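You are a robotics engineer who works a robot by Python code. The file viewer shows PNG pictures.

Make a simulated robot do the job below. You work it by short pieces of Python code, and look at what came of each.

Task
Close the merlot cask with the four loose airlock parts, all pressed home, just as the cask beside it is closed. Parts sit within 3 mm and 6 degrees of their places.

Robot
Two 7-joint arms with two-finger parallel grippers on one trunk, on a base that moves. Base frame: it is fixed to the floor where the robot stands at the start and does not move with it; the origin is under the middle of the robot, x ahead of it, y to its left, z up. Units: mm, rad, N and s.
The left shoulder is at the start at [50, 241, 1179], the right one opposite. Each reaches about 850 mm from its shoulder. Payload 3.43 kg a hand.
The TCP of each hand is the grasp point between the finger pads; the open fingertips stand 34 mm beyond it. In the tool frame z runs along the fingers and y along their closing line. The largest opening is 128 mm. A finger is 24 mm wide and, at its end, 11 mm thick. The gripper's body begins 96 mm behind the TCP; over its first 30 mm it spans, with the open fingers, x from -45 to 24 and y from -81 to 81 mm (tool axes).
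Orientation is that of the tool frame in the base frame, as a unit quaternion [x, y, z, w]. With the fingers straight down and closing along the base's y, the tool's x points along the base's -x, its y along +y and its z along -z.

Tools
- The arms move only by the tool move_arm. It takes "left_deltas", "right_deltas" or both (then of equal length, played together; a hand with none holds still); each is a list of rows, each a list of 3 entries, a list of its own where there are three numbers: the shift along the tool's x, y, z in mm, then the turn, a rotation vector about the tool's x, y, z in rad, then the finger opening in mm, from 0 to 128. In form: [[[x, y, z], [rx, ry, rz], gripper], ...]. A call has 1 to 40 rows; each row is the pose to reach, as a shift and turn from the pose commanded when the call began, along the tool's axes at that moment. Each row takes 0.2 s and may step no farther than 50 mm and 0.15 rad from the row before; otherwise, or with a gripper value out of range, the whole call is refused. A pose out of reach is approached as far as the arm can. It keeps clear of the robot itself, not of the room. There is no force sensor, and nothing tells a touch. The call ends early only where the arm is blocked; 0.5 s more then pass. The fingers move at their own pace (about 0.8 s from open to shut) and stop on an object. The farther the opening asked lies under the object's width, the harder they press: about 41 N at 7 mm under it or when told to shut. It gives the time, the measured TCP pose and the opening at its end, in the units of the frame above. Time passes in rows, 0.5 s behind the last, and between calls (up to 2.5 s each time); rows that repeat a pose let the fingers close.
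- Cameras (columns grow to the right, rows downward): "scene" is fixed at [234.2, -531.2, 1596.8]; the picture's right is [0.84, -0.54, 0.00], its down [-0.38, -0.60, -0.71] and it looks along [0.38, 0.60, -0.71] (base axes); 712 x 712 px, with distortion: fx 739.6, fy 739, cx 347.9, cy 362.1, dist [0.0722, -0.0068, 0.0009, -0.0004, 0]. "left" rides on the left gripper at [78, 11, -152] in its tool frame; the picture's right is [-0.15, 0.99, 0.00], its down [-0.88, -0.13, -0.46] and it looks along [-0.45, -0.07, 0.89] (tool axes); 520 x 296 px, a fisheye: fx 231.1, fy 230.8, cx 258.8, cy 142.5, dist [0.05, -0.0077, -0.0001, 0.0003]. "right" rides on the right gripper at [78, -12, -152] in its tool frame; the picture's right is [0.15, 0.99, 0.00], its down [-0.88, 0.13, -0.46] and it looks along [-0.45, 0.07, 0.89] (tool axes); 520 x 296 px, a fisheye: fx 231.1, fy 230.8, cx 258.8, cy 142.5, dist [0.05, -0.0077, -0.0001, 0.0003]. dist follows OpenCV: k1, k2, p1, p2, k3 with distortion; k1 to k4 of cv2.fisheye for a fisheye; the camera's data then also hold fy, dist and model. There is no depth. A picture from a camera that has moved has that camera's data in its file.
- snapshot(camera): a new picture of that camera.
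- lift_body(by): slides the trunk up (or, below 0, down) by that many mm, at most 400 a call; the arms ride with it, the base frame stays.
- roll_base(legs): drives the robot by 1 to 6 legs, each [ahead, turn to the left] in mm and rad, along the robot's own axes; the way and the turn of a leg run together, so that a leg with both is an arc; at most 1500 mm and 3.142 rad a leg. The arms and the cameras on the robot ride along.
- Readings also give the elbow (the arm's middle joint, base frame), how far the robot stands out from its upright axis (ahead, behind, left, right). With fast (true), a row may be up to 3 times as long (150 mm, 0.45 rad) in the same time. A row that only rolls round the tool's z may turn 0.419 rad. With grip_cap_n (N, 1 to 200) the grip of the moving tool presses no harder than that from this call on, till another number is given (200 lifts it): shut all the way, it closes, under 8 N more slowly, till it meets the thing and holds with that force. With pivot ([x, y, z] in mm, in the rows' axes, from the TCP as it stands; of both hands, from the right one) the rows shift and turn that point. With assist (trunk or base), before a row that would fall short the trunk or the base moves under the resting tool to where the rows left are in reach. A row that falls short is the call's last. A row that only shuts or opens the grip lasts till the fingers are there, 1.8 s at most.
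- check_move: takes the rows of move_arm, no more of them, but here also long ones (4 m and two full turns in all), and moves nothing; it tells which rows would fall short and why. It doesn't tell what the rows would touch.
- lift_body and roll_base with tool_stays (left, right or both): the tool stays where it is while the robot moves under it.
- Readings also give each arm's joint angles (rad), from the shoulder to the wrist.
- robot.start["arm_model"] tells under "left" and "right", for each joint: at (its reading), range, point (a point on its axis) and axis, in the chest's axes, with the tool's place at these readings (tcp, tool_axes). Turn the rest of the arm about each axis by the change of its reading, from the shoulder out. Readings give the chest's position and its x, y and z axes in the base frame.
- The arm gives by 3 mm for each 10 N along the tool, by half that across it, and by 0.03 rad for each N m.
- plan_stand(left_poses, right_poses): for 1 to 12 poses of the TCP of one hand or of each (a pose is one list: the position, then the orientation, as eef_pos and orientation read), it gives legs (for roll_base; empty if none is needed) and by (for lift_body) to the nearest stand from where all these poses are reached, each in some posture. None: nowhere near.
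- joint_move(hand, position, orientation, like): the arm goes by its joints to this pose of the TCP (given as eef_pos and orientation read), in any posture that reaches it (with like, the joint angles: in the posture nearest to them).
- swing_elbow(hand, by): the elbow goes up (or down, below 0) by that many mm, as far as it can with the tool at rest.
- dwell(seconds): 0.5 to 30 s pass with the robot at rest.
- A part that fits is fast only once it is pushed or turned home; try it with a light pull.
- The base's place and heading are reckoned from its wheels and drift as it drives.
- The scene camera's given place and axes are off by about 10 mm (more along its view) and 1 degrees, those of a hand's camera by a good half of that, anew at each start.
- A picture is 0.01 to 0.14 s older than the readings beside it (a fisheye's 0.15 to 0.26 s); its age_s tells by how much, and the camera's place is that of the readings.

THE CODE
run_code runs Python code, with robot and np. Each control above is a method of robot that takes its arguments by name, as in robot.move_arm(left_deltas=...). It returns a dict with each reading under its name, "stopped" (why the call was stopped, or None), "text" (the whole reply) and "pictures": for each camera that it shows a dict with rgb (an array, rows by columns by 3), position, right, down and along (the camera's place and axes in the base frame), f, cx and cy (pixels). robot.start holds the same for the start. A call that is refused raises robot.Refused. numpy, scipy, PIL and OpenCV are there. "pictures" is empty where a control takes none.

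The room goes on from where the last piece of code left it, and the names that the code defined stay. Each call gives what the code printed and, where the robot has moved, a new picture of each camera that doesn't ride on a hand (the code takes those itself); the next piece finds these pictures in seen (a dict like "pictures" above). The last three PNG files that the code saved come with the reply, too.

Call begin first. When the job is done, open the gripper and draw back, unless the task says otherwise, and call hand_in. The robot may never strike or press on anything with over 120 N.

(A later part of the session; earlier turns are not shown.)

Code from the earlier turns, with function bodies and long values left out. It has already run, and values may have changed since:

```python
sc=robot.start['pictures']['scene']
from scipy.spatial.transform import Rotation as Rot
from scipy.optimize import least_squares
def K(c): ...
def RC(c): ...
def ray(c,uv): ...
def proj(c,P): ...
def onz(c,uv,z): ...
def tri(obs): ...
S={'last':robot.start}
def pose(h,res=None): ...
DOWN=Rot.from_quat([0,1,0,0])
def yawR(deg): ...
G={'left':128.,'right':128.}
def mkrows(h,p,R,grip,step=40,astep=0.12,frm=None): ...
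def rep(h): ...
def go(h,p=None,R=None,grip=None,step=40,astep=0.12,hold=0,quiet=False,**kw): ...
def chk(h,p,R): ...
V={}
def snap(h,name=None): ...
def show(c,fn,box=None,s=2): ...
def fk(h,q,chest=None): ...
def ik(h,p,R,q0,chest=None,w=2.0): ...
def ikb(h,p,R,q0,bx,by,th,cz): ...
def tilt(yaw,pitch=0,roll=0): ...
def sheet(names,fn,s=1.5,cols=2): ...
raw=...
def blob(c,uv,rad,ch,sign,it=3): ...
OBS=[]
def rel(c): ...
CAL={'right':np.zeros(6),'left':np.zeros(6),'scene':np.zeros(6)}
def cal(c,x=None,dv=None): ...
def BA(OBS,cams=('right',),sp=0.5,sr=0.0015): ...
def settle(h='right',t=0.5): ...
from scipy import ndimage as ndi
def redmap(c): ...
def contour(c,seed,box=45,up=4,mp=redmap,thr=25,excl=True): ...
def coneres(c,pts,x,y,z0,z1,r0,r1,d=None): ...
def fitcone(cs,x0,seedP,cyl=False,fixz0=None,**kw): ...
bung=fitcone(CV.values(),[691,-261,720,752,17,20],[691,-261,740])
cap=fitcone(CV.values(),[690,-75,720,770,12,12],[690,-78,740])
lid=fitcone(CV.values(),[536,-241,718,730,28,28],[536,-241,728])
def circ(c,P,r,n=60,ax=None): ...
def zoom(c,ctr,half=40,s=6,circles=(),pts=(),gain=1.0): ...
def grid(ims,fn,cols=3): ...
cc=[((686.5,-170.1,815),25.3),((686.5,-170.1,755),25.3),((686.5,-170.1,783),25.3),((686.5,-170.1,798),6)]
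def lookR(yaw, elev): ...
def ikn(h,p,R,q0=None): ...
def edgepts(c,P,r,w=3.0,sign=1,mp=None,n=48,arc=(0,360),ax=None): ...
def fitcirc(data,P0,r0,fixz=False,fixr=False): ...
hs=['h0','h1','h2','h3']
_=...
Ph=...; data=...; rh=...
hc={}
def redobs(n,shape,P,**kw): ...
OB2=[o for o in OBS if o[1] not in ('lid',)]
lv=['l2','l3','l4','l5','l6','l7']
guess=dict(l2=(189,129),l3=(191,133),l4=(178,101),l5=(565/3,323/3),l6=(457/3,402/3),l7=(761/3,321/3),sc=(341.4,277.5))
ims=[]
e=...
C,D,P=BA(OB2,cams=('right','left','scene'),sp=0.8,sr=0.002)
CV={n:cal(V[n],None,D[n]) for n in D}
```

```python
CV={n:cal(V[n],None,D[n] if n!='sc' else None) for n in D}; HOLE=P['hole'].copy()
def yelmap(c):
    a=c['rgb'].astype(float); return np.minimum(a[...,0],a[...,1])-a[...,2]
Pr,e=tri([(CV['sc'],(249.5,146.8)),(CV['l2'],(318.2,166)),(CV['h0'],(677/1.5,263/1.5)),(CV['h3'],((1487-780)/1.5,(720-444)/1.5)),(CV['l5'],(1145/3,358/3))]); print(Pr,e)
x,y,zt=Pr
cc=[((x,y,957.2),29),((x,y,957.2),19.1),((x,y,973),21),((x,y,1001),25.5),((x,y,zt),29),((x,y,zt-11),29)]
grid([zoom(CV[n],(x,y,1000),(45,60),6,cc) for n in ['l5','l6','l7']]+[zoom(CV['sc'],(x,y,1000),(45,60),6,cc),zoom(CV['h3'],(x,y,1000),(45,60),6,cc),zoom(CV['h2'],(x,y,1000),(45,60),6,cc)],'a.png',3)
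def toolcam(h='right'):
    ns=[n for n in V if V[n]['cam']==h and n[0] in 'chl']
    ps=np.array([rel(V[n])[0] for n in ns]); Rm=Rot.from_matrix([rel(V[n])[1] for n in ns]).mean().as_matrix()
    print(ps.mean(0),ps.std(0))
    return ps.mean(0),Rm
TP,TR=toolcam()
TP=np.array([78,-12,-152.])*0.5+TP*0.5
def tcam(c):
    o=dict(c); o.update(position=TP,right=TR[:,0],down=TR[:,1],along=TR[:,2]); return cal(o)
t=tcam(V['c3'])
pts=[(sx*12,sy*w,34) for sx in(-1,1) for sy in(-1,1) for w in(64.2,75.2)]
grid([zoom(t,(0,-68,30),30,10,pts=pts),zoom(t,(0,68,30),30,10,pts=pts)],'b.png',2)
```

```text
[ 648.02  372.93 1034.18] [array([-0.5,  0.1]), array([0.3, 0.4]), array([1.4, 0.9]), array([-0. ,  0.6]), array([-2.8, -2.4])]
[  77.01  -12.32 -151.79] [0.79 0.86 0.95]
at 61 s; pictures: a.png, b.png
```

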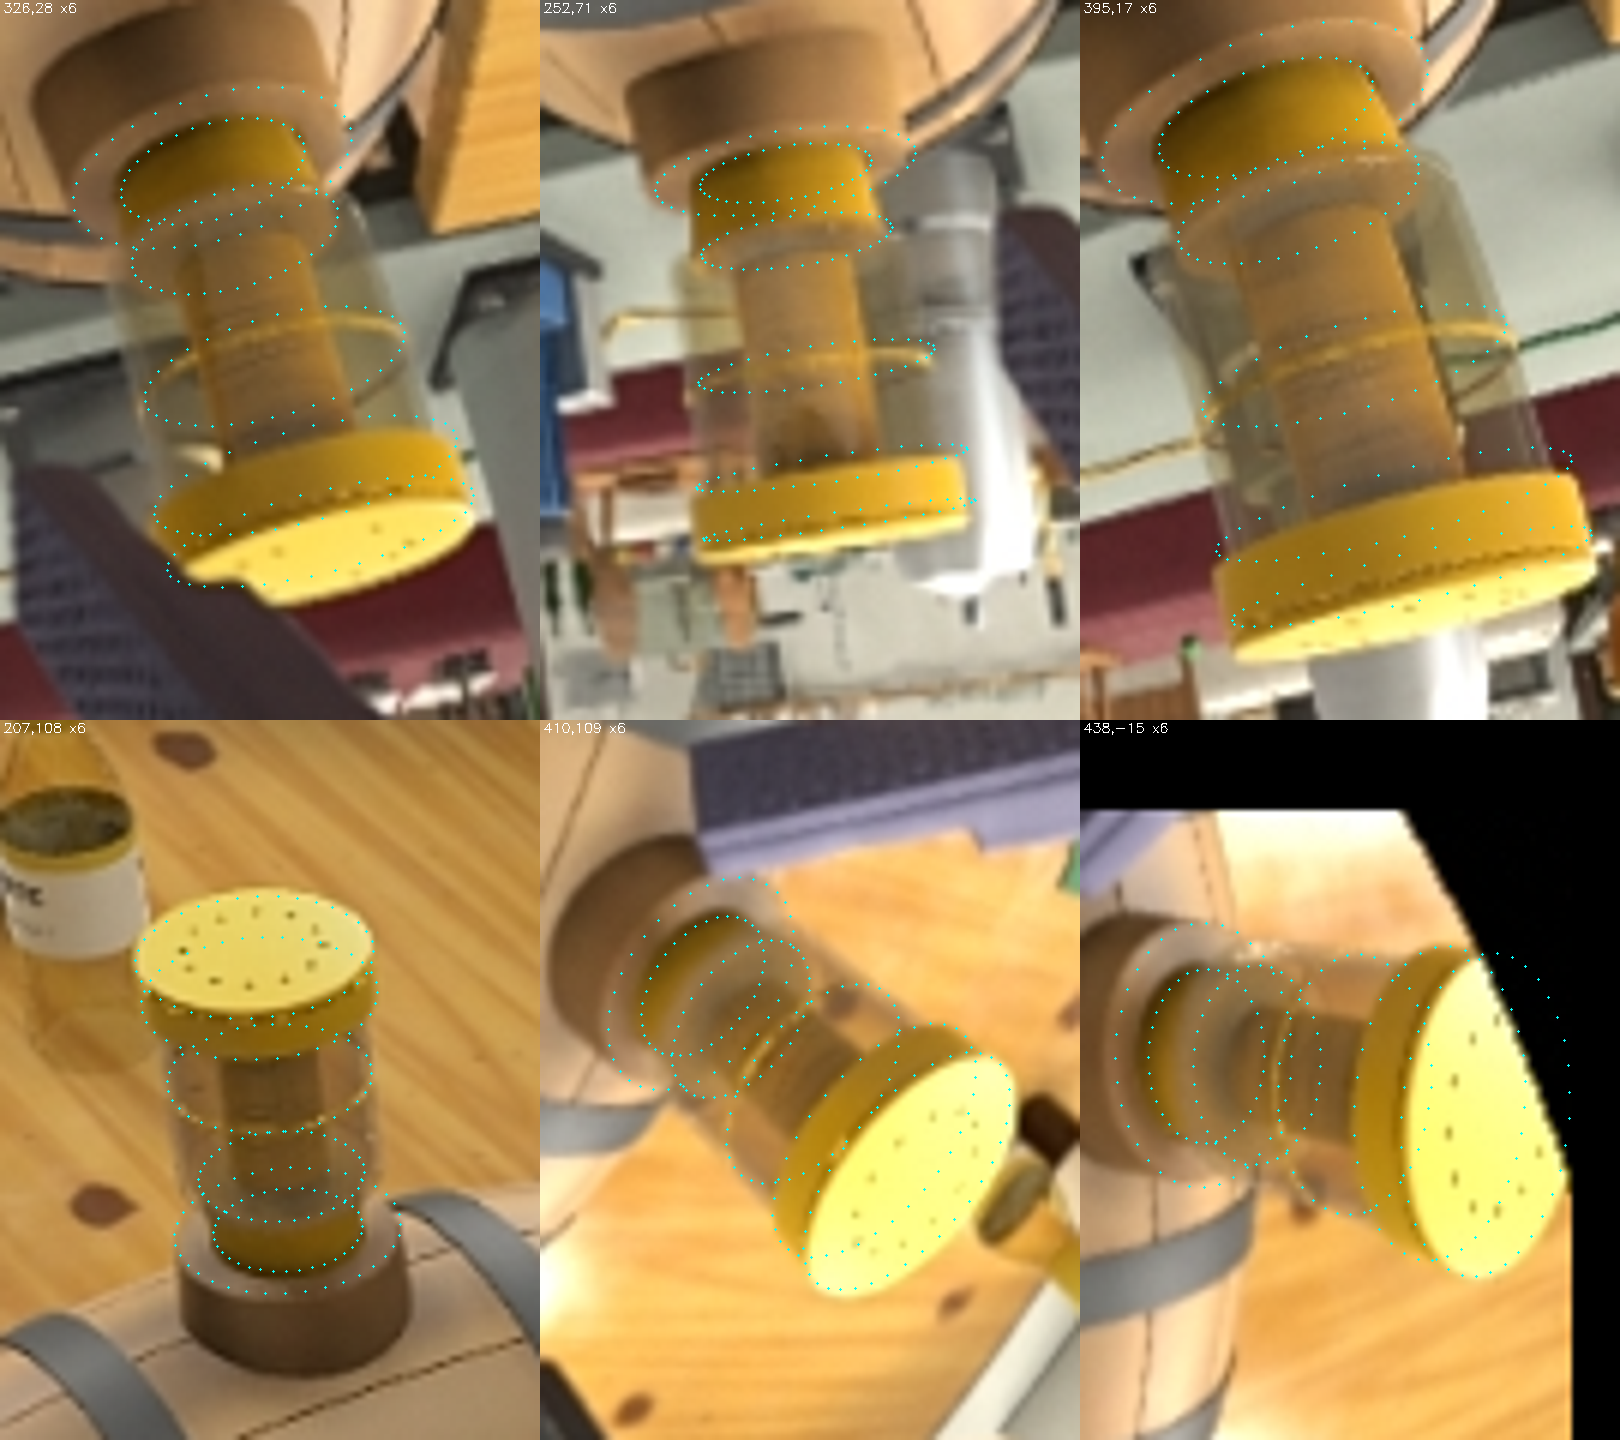

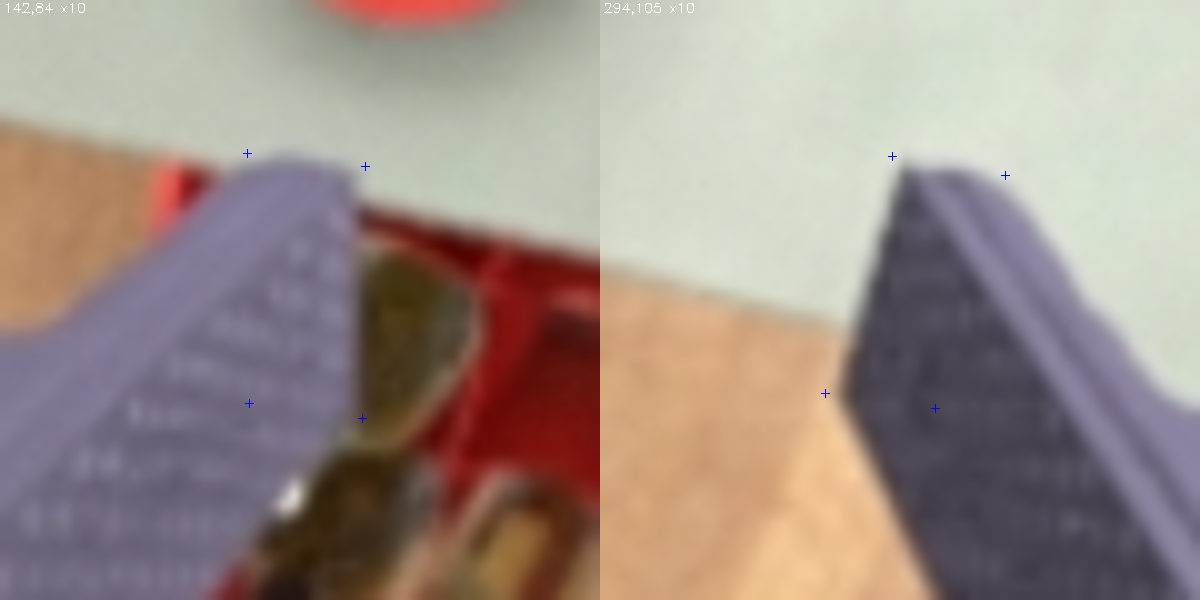

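```python
CMD={'right':(np.array([625.,105,1040]),DOWN)}
def mv(p=None,R=None,grip=None,step=35,astep=0.1,hold=1,free=True,h='right',**kw):
    p0,R0=CMD[h]; p=p0 if p is None else np.array(p,float); R=R0 if R is None else R
    if grip is not None: G[h]=grip
    rows=mkrows(h,p,R,G[h],step,astep,frm=(p0,R0)); rows+=[rows[-1]]*hold
    assert len(rows)<=40
    res=robot.move_arm(**{h+'_deltas':rows},**kw); S['last']=res
    pm,Rm=pose(h)
    bad=res['stopped'] or 'out of reach' in res['text'] or 'short' in res['text']
    print('cmd',p,'meas-cmd',pm-p,'rot',np.degrees((Rm*R.inv()).as_rotvec()),'w',res[h+'_gripper_width'],'t',res['time'])
    if bad:
        print(res['text']); CMD[h]=(pm,Rm); raise RuntimeError('move fell short')
    if free: CMD[h]=(p+0.3*(pm-p),Rot.from_rotvec(0.3*(Rm*R.inv()).as_rotvec())*R)
    else: CMD[h]=(p,R)
    return res
def look(name,h='right'):
    return cal(snap(h,name))
def tcp_from_cam(c):
    # TCP pose implied by the (uncorrected) camera pose
    Rt=RC(c)@TR.T; return c['position']-Rt@TP, Rot.from_matrix(Rt)
def fitxy(c,shape,seed=None,**kw):
    Pk=np.array([shape[0],shape[1],(shape[2]+shape[3])/2])
    p=contour(c,proj(c,Pk) if seed is None else seed,**kw); d=ray(c,p)
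    s=least_squares(lambda x: coneres(c,p,x[0],x[1],*shape[2:],d=d),Pk[:2],loss='soft_l1',f_scale=0.5)
    return s.x,np.median(np.abs(s.fun)).round(2),len(p)
bung=fitcone([CV[n] for n in raw],bung,[691,-261,740]); cap=fitcone([CV[n] for n in list(raw)+hs if n in CV],cap,[692,-75,745]); lid=fitcone([CV[n] for n in raw],lid,[536,-241,728])
mv((625,105,1090),DOWN)
mv((670,-230,1060),DOWN,grip=64)
mv((690.4,-261.9,830),DOWN)
c=look('b0'); print(fitxy(c,bung), tcp_from_cam(V['b0'])[0])
t=tcam(c); print('in tool frame',fitxy(t,[0,0,830-720,830-753.5,bung[4],bung[5]]))
show(c,'a.png')
```

```text
[ 690.4  -261.99  719.92  753.63   16.26   21.43] rms 0.19 9
[692.42 -75.61 720.76 769.45  11.71  12.82] rms 0.27 10
[ 535.94 -240.55  723.17  731.7    29.11   29.12] rms 0.14 7
cmd [ 625.  105. 1090.] meas-cmd [-0.5 -0.5 -0.2] rot [-0.11 -0.11 -0.11] w 128.4 t 61.5
cmd [ 670. -230. 1060.] meas-cmd [ 2.5  0.  -1.7] rot [ 0.   -0.11  0.  ] w 64.4 t 64.0
cmd [ 690.4 -261.9  830. ] meas-cmd [-2.9  0.8  1.4] rot [-0.11  0.11  0.  ] w 64.4 t 65.9
(array([ 690.86, -260.85]), np.float64(0.11), 118) [ 687.63 -260.88  831.15]
in tool frame (array([-2.99,  0.19]), np.float64(0.14), 118)
at 66 s; pictures: scene, a.png
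```

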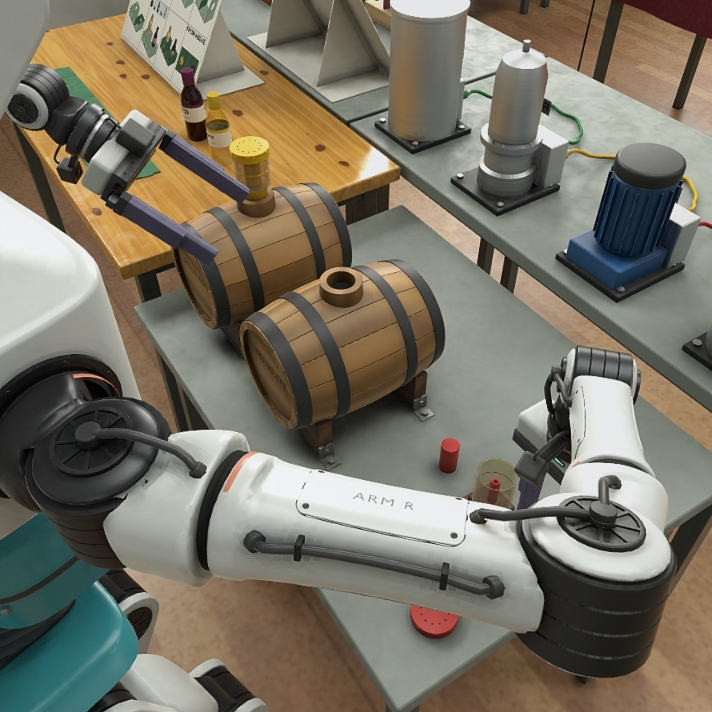

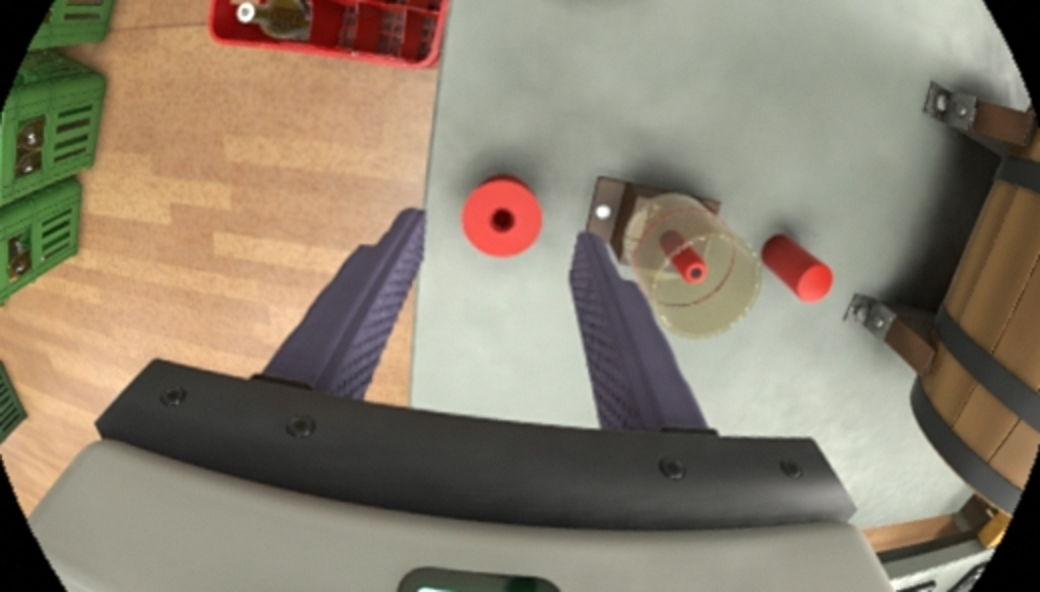

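```python
def shift(d,**kw):
    return mv(CMD['right'][0]+np.array(d,float),**kw)
def intool(c,shape):
    # object's axis in the tool frame, tool assumed vertical
    z=0.5*(pose('right')[0][2]+tcp_from_cam(V[c])[0][2]); t=tcam(V[c])
    return fitxy(t,[0,0,z-shape[2],z-shape[3],shape[4],shape[5]]),z
CMD['right']=(np.array([687.5,-261.5,831]),CMD['right'][1])
mv((690.5,-261.5,800),DOWN); settle(); c=look('b1'); print(fitxy(c,bung),intool('b1',bung),pose('right')[0],tcp_from_cam(V['b1'])[0])
mv((690.5,-261.5,776.5),DOWN); settle(); c=look('b2'); print(fitxy(c,bung),intool('b2',bung),pose('right')[0],tcp_from_cam(V['b2'])[0])
show(c,'a.png')
```

```text
cmd [ 690.5 -261.5  800. ] meas-cmd [-0.9  1.8 -0.1] rot [-0.11  0.    0.  ] w 64.4 t 66.5
(array([ 689.67, -261.06]), np.float64(0.15), 133) ((array([ 0.87, -1.35]), np.float64(0.16), 133), np.float64(799.5785418482277)) [ 689.9 -259.8  799.5] [ 690.54 -259.6   799.66]
cmd [ 690.5 -261.5  776.5] meas-cmd [-0.6 -1.7 -0.4] rot [-0.11  0.11 -0.11] w 64.4 t 67.7
(array([ 690.75, -261.38]), np.float64(0.16), 147) ((array([0.83, 0.1 ]), np.float64(0.17), 147), np.float64(776.9766803598509)) [ 690.  -263.1  776.3] [ 691.33 -261.39  777.65]
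at 68 s; pictures: scene, a.png
```

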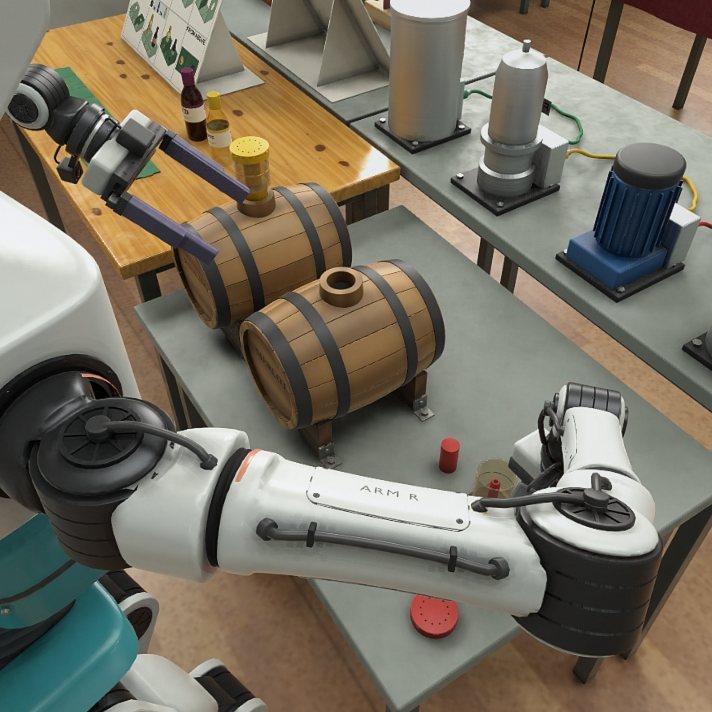

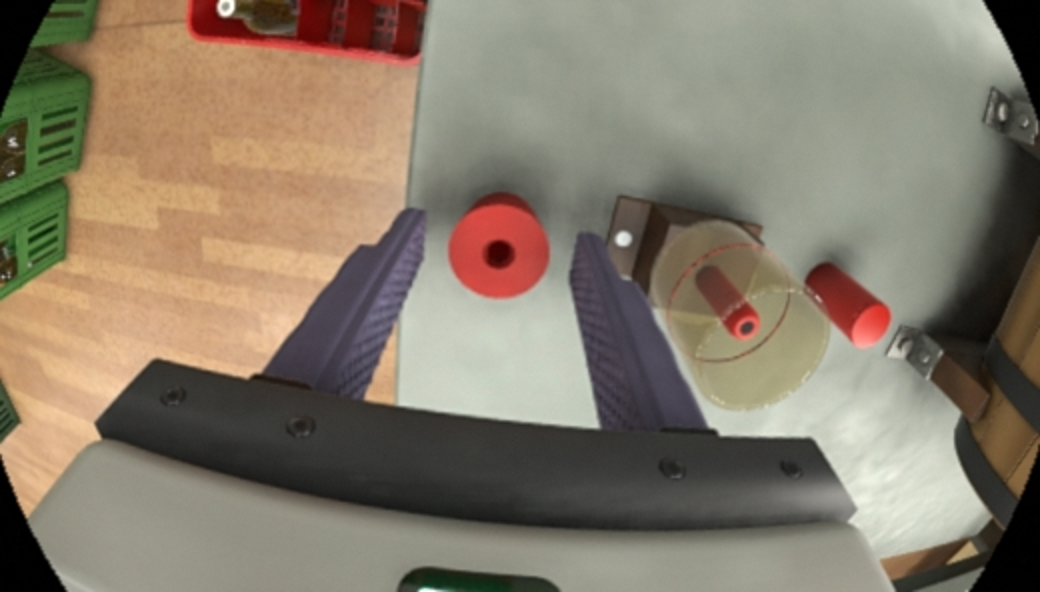

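```python
mv(grip=28,hold=0,free=False); settle(); c=look('b3'); print(S['last']['right_gripper_width'])
shift((0,0,40),step=15); settle(); c=look('b4'); print(S['last']['right_gripper_width'])
zb=777
shp=[0,0,zb-720,zb-753.6,bung[4],bung[5]]
for n in ('b2','b3','b4'):
    print(fitxy(tcam(V[n]),shp), blob(V[n],(249.5,127),8,0,-1))
grid([zoom(tcam(V[n]),(0,0,30),50,5,[((0,0,shp[2]),shp[4]),((0,0,shp[3]),shp[5])]) for n in ('b2','b3','b4')],'a.png')
```

```text
cmd [ 690.32 -262.01  776.38] meas-cmd [-0.22 -1.09 -0.08] rot [ 0.03  0.08 -0.08] w 40.8 t 69.0
40.8
cmd [ 690.32 -262.01  816.38] meas-cmd [ 1.78 -0.39 -0.38] rot [ 0.03  0.08 -0.08] w 40.8 t 70.5
40.8
(array([0.82, 0.1 ]), np.float64(0.17), 147) [249.04 126.28]
(array([1.01, 0.01]), np.float64(0.17), 102) [248.84 126.37]
(array([1.11, 0.04]), np.float64(0.27), 104) [249.   126.11]
at 71 s; pictures: scene, a.png
```

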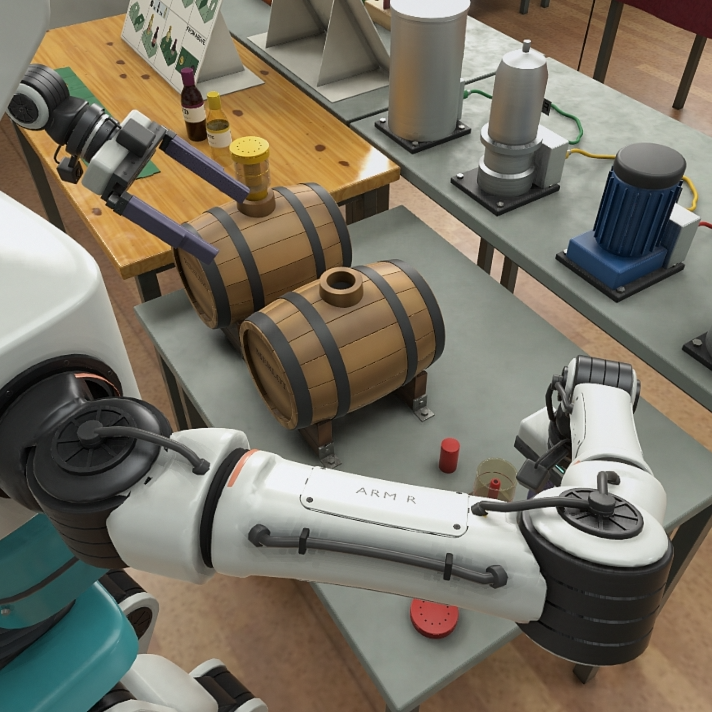

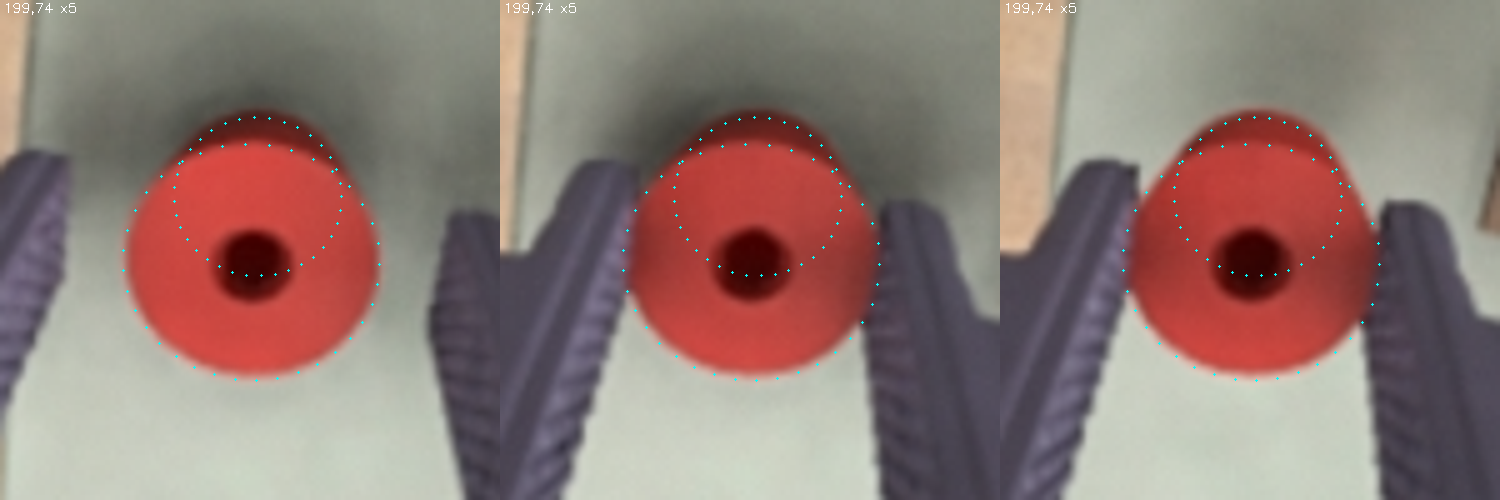

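```python
mv((680,-240,1070),DOWN,step=30)
mv((642.7,120.7,1070),DOWN,step=30)
mv((642.7,120.7,1030),DOWN,step=20); settle()
c=look('b5'); cl=look('b5L','left')
print(pose('right')[0],tcp_from_cam(V['b5'])[0], fitxy(tcam(V['b5']),shp))
z=1030
bc=lambda x,y,z:[((x,y,z-57),16.2),((x,y,z-23.4),21.3)]
grid([zoom(c,HOLE,60,6,[(HOLE,19.15),(HOLE,29)]+bc(*HOLE[:2],z)),zoom(cl,HOLE+[0,0,25],45,8,[(HOLE,19.15),(HOLE,29)]+bc(*HOLE[:2],z))],'a.png',2)
```

```text
cmd [ 680. -240. 1070.] meas-cmd [ 1.8 -2.9 -1.5] rot [ 0.    0.11 -0.11] w 39.6 t 73.4
cmd [ 642.7  120.7 1070. ] meas-cmd [ 0.1  0.8 -0.6] rot [ 0.11 -0.11 -0.11] w 39.6 t 76.5
cmd [ 642.7  120.7 1030. ] meas-cmd [0.2 1.8 0.2] rot [ 0.11 -0.11 -0.11] w 39.6 t 77.4
[ 642.8  122.5 1030.2] [ 644.59  122.05 1028.68] (array([31.8 , -2.24]), np.float64(30.32), 402)
at 78 s; pictures: scene, a.png
```

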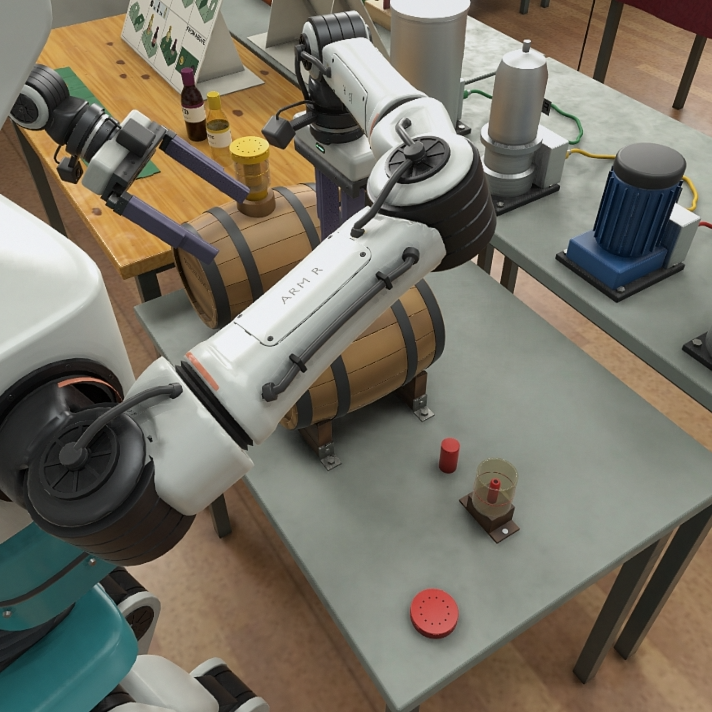

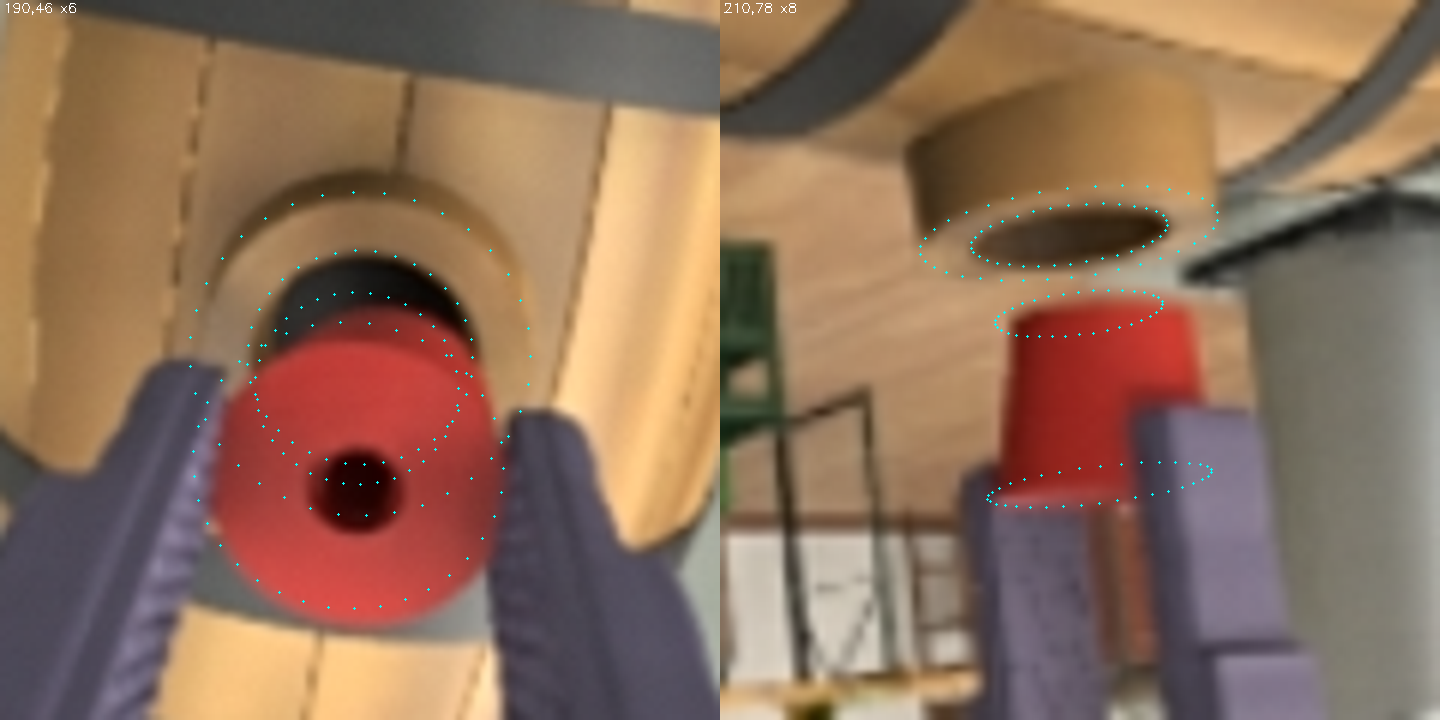

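```python
def red2(c):
    a=c['rgb'].astype(float); return a[...,0]-2*a[...,1]+a[...,2]
def anchor(c,Pw,uv):
    # rotate camera a little so that the known point Pw falls on pixel uv
    d=ray(c,uv); e=(Pw-c['position']); e/=np.linalg.norm(e)
    Q=Rot.align_vectors([e],[d])[0]; o=dict(c)
    for k in ('right','down','along'): o[k]=Q.apply(c[k])
    return o
def anchor_t(c,Pw,uv):
    d=ray(c,uv); e=Pw-c['position']; o=dict(c); o['position']=c['position']+(e-d*(e@d)); return o
def holeanchor(c,arc=(0,360),w=3):
    q_=HOLE.copy()
    for it in range(2):
        q_,r_,e=fitcirc([(c,edgepts(c,q_,19.15,w=w,arc=arc))],q_,19.15,fixz=True,fixr=True)
    o=anchor_t(c,HOLE,proj(c,q_)); print('anchor shift',o['position']-c['position'],round(e,2)); return o
def tiltres(c,d,x,h,r0,r1):
    Q=Rot.from_rotvec([x[3],x[4],0]).inv()
    return coneres({'position':Q.apply(c['position']-x[:3])},None,0,0,0,h,r0,r1,d=Q.apply(d))
def fittilt(cs,P0,h,r0,r1,thr=45,sig_t=1.0,**kw):
    data=[(c,contour(c,proj(c,np.array(P0)+[0,0,h/2]),mp=red2,thr=thr,**kw)) for c in cs]; data=[(c,p,ray(c,p)) for c,p in data]
    s=least_squares(lambda x:np.concatenate([tiltres(c,d,x,h,r0,r1) for c,p,d in data]+[x[3:]/sig_t*0.3]),np.r_[P0,0,0],loss='soft_l1',f_scale=0.3,x_scale=[1,1,1,.03,.03])
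    top=s.x[:3]+Rot.from_rotvec([s.x[3],s.x[4],0]).apply([0,0,h])
    print('bottom',s.x[:3],'top',top,'tilt',np.degrees(s.x[3:]),'med',np.median(np.abs(s.fun)).round(2),[len(p) for c,p,d in data])
    return s.x,data
ca=holeanchor(c,arc=(110,250)); cla=holeanchor(cl)
x,data=fittilt([ca,cla],[642,122,973],33.7,16.2,21.3)
grid([zoom(data[0][0],HOLE,60,6,pts=data[0][1][::3]),zoom(data[1][0],HOLE+[0,0,25],45,8,pts=data[1][1][::3])],'a.png',2)
```

```text
anchor shift [-0.44 -1.09 -0.16] 0.02
anchor shift [-0.23  0.02 -0.56] 0.18
bottom [643.12 124.94 973.95] top [ 643.37  121.08 1007.42] tilt [6.58 0.43] med 0.24 [102, 59]
at 78 s; pictures: a.png
```

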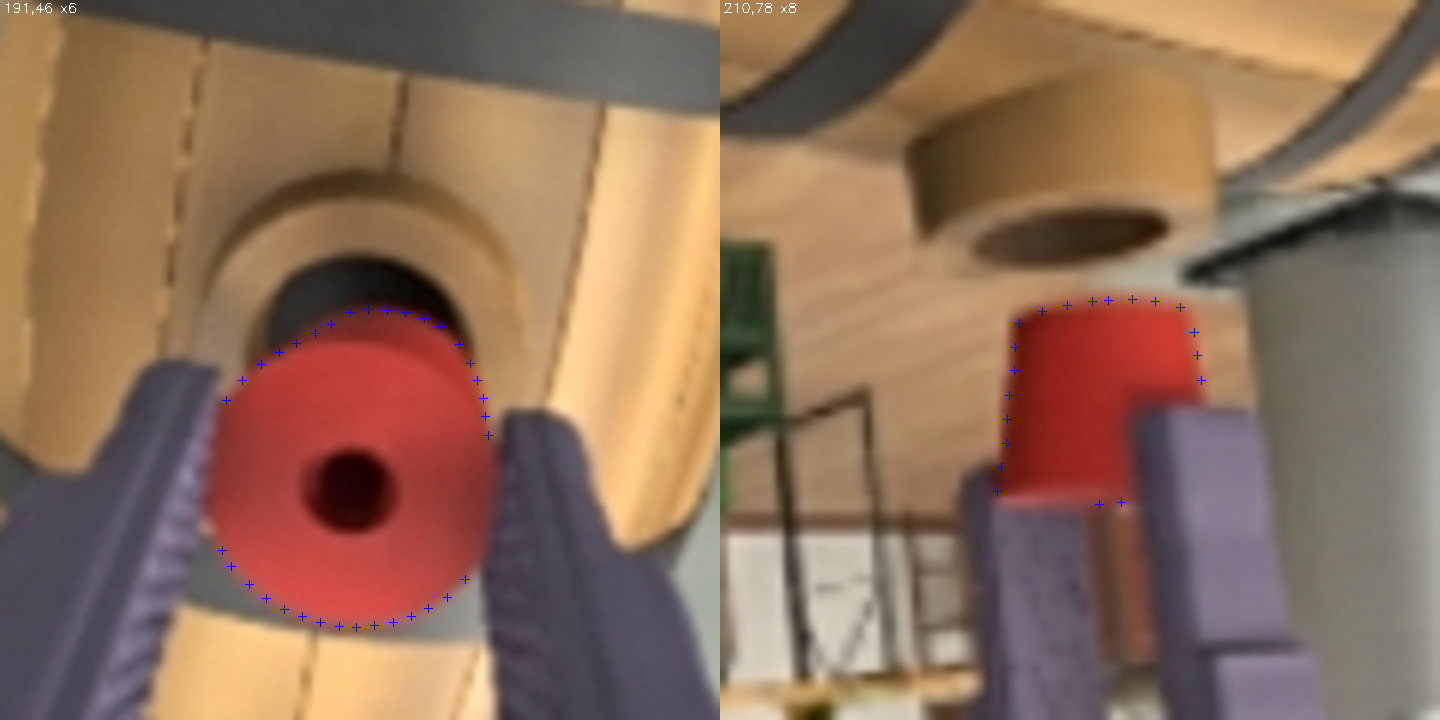

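```python
Q=Rot.from_rotvec([-x[3],-x[4]*0.5,0]); off=np.array([0.3,0.4,22.])
p0,R0=CMD['right']
mv(p0+(Q.apply(off)-off)+[-1.7,-0.4,-10],Q*R0,step=10,astep=0.04,free=False); settle()
c=look('b6'); cl=look('b6L','left')
ca=holeanchor(c,arc=(130,230)); cla=anchor_t(cl,HOLE,proj(cla,HOLE))
x,data=fittilt([ca,cla],[642,121,963],33.7,16.2,21.3)
grid([zoom(data[0][0],HOLE,60,6,[(HOLE,19.15),(HOLE,29)]),zoom(data[1][0],HOLE+[0,0,25],45,8,[(HOLE,19.15),(HOLE,29)])],'a.png',2)
```

```text
cmd [ 640.98  123.36 1019.87] meas-cmd [-0.58  0.04  0.33] rot [ 0.    0.02 -0.08] w 39.6 t 78.9
anchor shift [ 0.49 -0.37  0.2 ] 0.02
bottom [641.79 119.79 964.69] top [642.19 119.66 998.39] tilt [0.23 0.69] med 0.26 [101, 58]
at 79 s; pictures: scene, a.png
```

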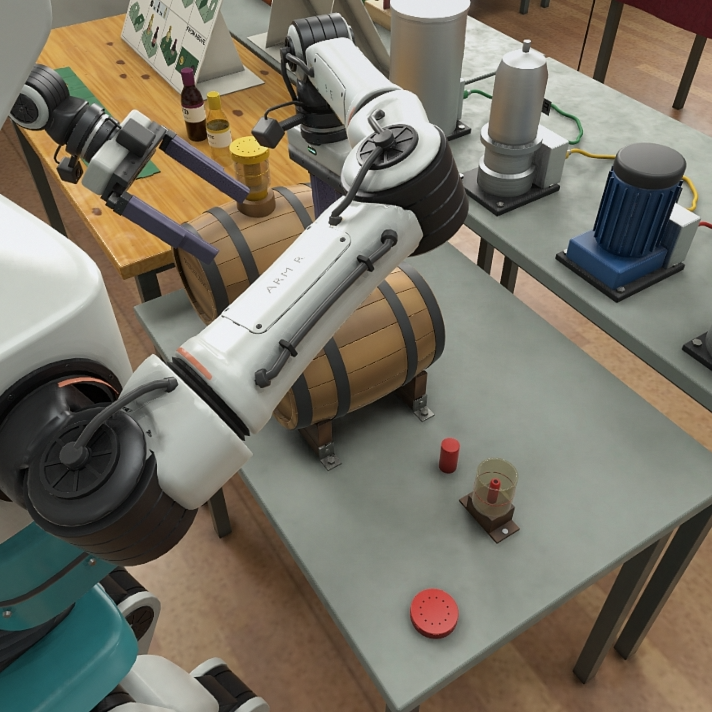

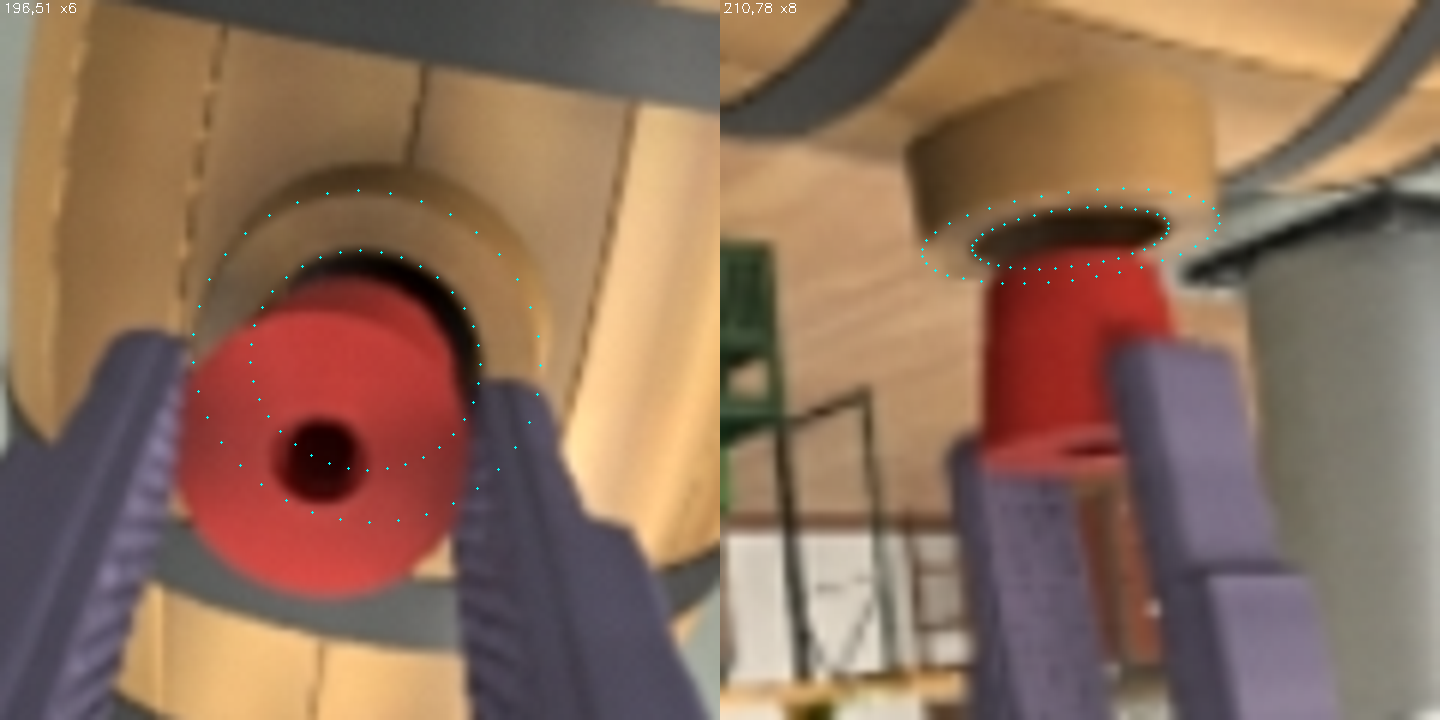

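```python
uvH=proj(cla,HOLE)
shift((-0.3,0.7,-18),step=5,free=False); settle()
c=look('b7'); cl=look('b7L','left'); cla=anchor_t(cl,HOLE,uvH)
bc=lambda z:[((*HOLE[:2],z),21.3)]
i1=zoom(cla,HOLE+[0,0,25],45,8,[(HOLE,19.15),(HOLE,29)]+bc(980.4))
shift((0,0,-8),step=3,free=False); settle()
c=look('b8'); cl=look('b8L','left'); cla=anchor_t(cl,HOLE,uvH); print(pose('right')[0],tcp_from_cam(V['b8'])[0])
grid([i1,zoom(cla,HOLE+[0,0,25],45,8,[(HOLE,19.15),(HOLE,29)]+bc(973.5)),zoom(c,HOLE,60,6,[(HOLE,29)]+bc(973.5))],'a.png',3)
```

```text
cmd [ 640.68  124.06 1001.87] meas-cmd [ 0.82 -0.16  2.73] rot [ 0.12  0.13 -0.09] w 39.6 t 80.5
cmd [640.68 124.06 993.87] meas-cmd [ 0.62 -0.56  6.93] rot [ 0.12  0.01 -0.2 ] w 39.6 t 81.8
[ 641.3  123.5 1000.8] [ 641.56  124.09 1000.83]
at 82 s; pictures: scene
```

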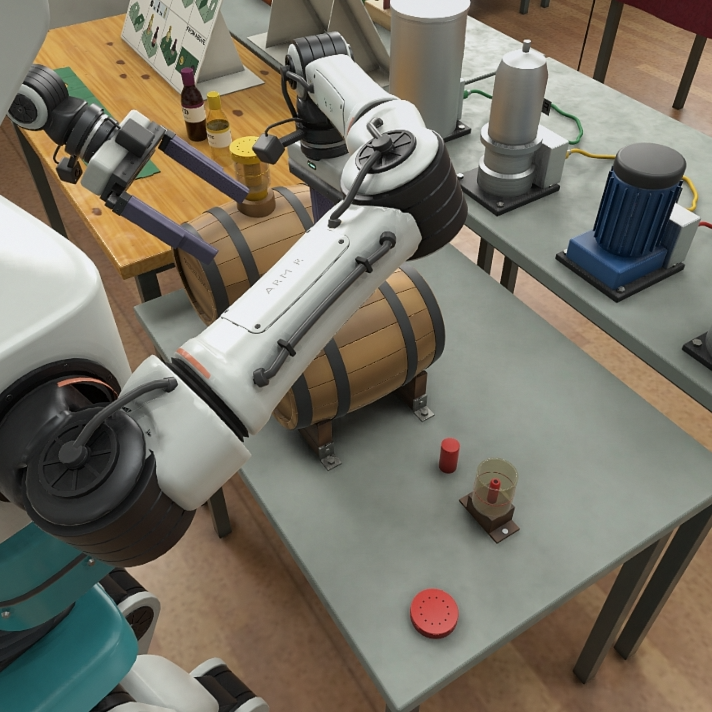

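View /workdir/runs/start0/a.png

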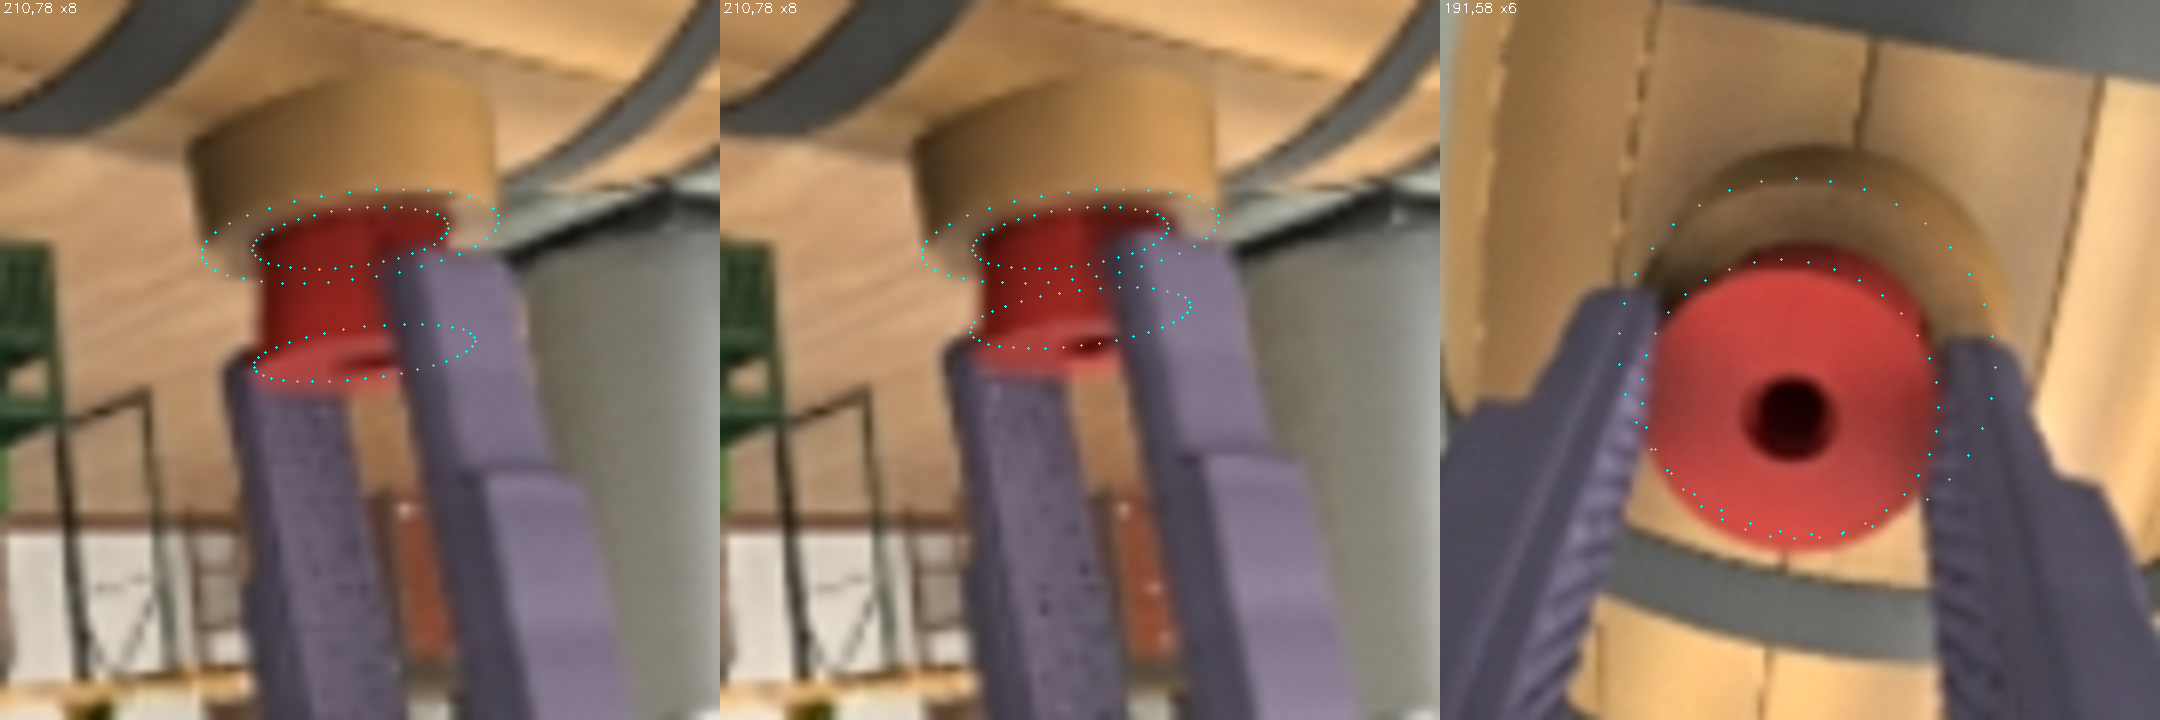

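```python
shift((0,0,6),step=3,free=False)
mv(grip=64,hold=0,free=False)
shift((0,0,35),step=15,free=False)
mv((HOLE[0],HOLE[1],1035),DOWN); settle()
c=look('b9'); cl=look('b9L','left'); cla=anchor_t(cl,HOLE,uvH)
def topfit(c,z,r,P0=None,arc=(0,360),w=4,mp=red2,sign=-1,fixz=True):
    q_=np.r_[HOLE[:2] if P0 is None else P0[:2],z]
    for it in range(3):
        q_,r_,e=fitcirc([(c,edgepts(c,q_,r,w=w,arc=arc,mp=mp,sign=sign))],q_,r,fixz=True,fixr=True)
    return q_,e
grid([zoom(cla,HOLE+[0,0,25],45,8,[(HOLE,19.15),(HOLE,29)]+bc(979)),zoom(c,HOLE,60,6,[(HOLE,29)]+bc(979))],'a.png',2)
```

```text
cmd [640.68 124.06 999.87] meas-cmd [ 0.62 -0.56  0.93] rot [ 0.12  0.12 -0.2 ] w 39.6 t 83.2
cmd [640.68 124.06 999.87] meas-cmd [ 1.92 -0.66 -0.67] rot [ 0.12  0.12 -0.2 ] w 63.8 t 84.0
cmd [ 640.68  124.06 1034.87] meas-cmd [ 0.12 -0.66  1.43] rot [ 0.12  0.12 -0.2 ] w 63.8 t 85.1
cmd [ 641.64  120.68 1035.  ] meas-cmd [ 1.16 -0.58 -0.4 ] rot [-0.11  0.11 -0.23] w 63.8 t 86.1
at 87 s; pictures: scene, a.png
```

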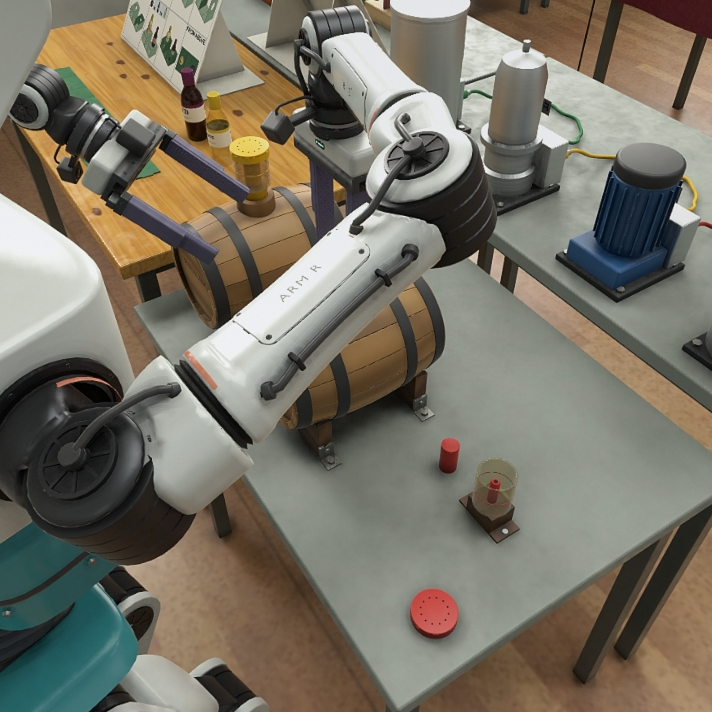

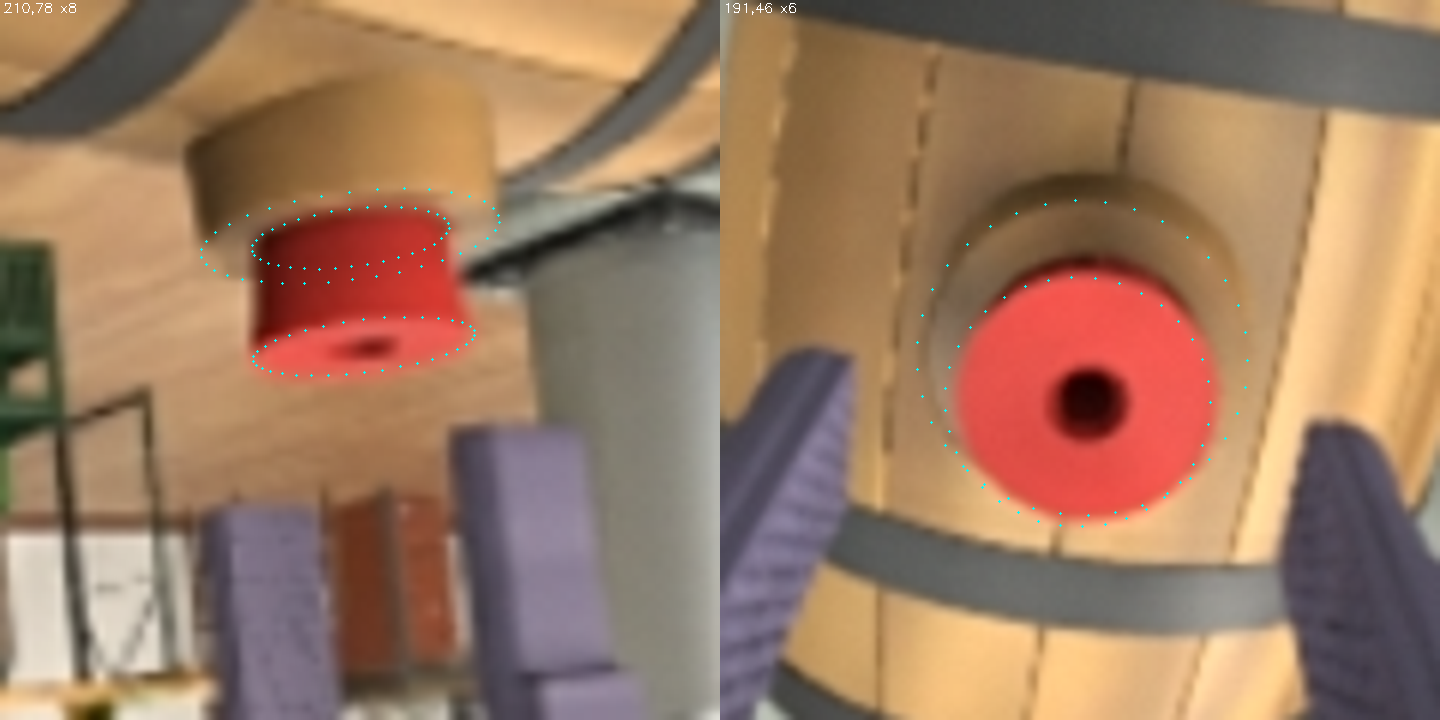

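```python
CMD['right']=(np.array([642.6,119.8,1034.8]),CMD['right'][1])
mv((HOLE[0],HOLE[1],1020),DOWN,grip=10,step=8,hold=5,free=False)
def press(zs,tag):
    for i,z in enumerate(zs):
        p0=CMD['right'][0].copy(); p0[2]=z
        mv(p0,step=2,hold=1,free=False); snap('right',f'{tag}{i}'); snap('left',f'{tag}{i}L')
        zc=tcp_from_cam(V[f'{tag}{i}'])[0][2]; zm=pose('right')[0][2]
        print('   z',zm,round(zc,1),'force~',round(((zm+zc)/2-z)/0.3))
press([1016,1008,1003,998,994],'bp')
grid([zoom(anchor_t(cal(V[f'bp{i}L']),HOLE,uvH),HOLE+[0,0,20],30,8,[(HOLE,19.15)]+bc(973.5)) for i in range(5)],'a.png',3)
```

```text
cmd [ 641.64  120.68 1020.  ] meas-cmd [-0.14 -0.88  1.2 ] rot [-0.11  0.    0.46] w 8.9 t 88.1
cmd [ 641.64  120.68 1016.  ] meas-cmd [ 0.16 -0.78  0.7 ] rot [-0.11  0.    0.46] w 8.9 t 88.8
   z 1016.7 1015.3 force~ 0
cmd [ 641.64  120.68 1008.  ] meas-cmd [-0.34 -0.78  3.4 ] rot [-0.23 -0.23  0.34] w 9.4 t 89.9
   z 1011.4 1012.2 force~ 13
cmd [ 641.64  120.68 1003.  ] meas-cmd [-1.14 -0.08  6.3 ] rot [ 0.   -0.11  0.34] w 9.3 t 91.0
   z 1009.3 1008.6 force~ 20
cmd [641.64 120.68 998.  ] meas-cmd [-1.14 -0.28  7.8 ] rot [ 0.   -0.23  0.23] w 9.3 t 91.9
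   z 1005.8 1005.7 force~ 26
cmd [641.64 120.68 994.  ] meas-cmd [-1.34 -0.28 11.7 ] rot [ 0.   -0.46  0.23] w 9.3 t 92.6
   z 1005.7 1006.5 force~ 40
at 93 s; pictures: scene, a.png
```

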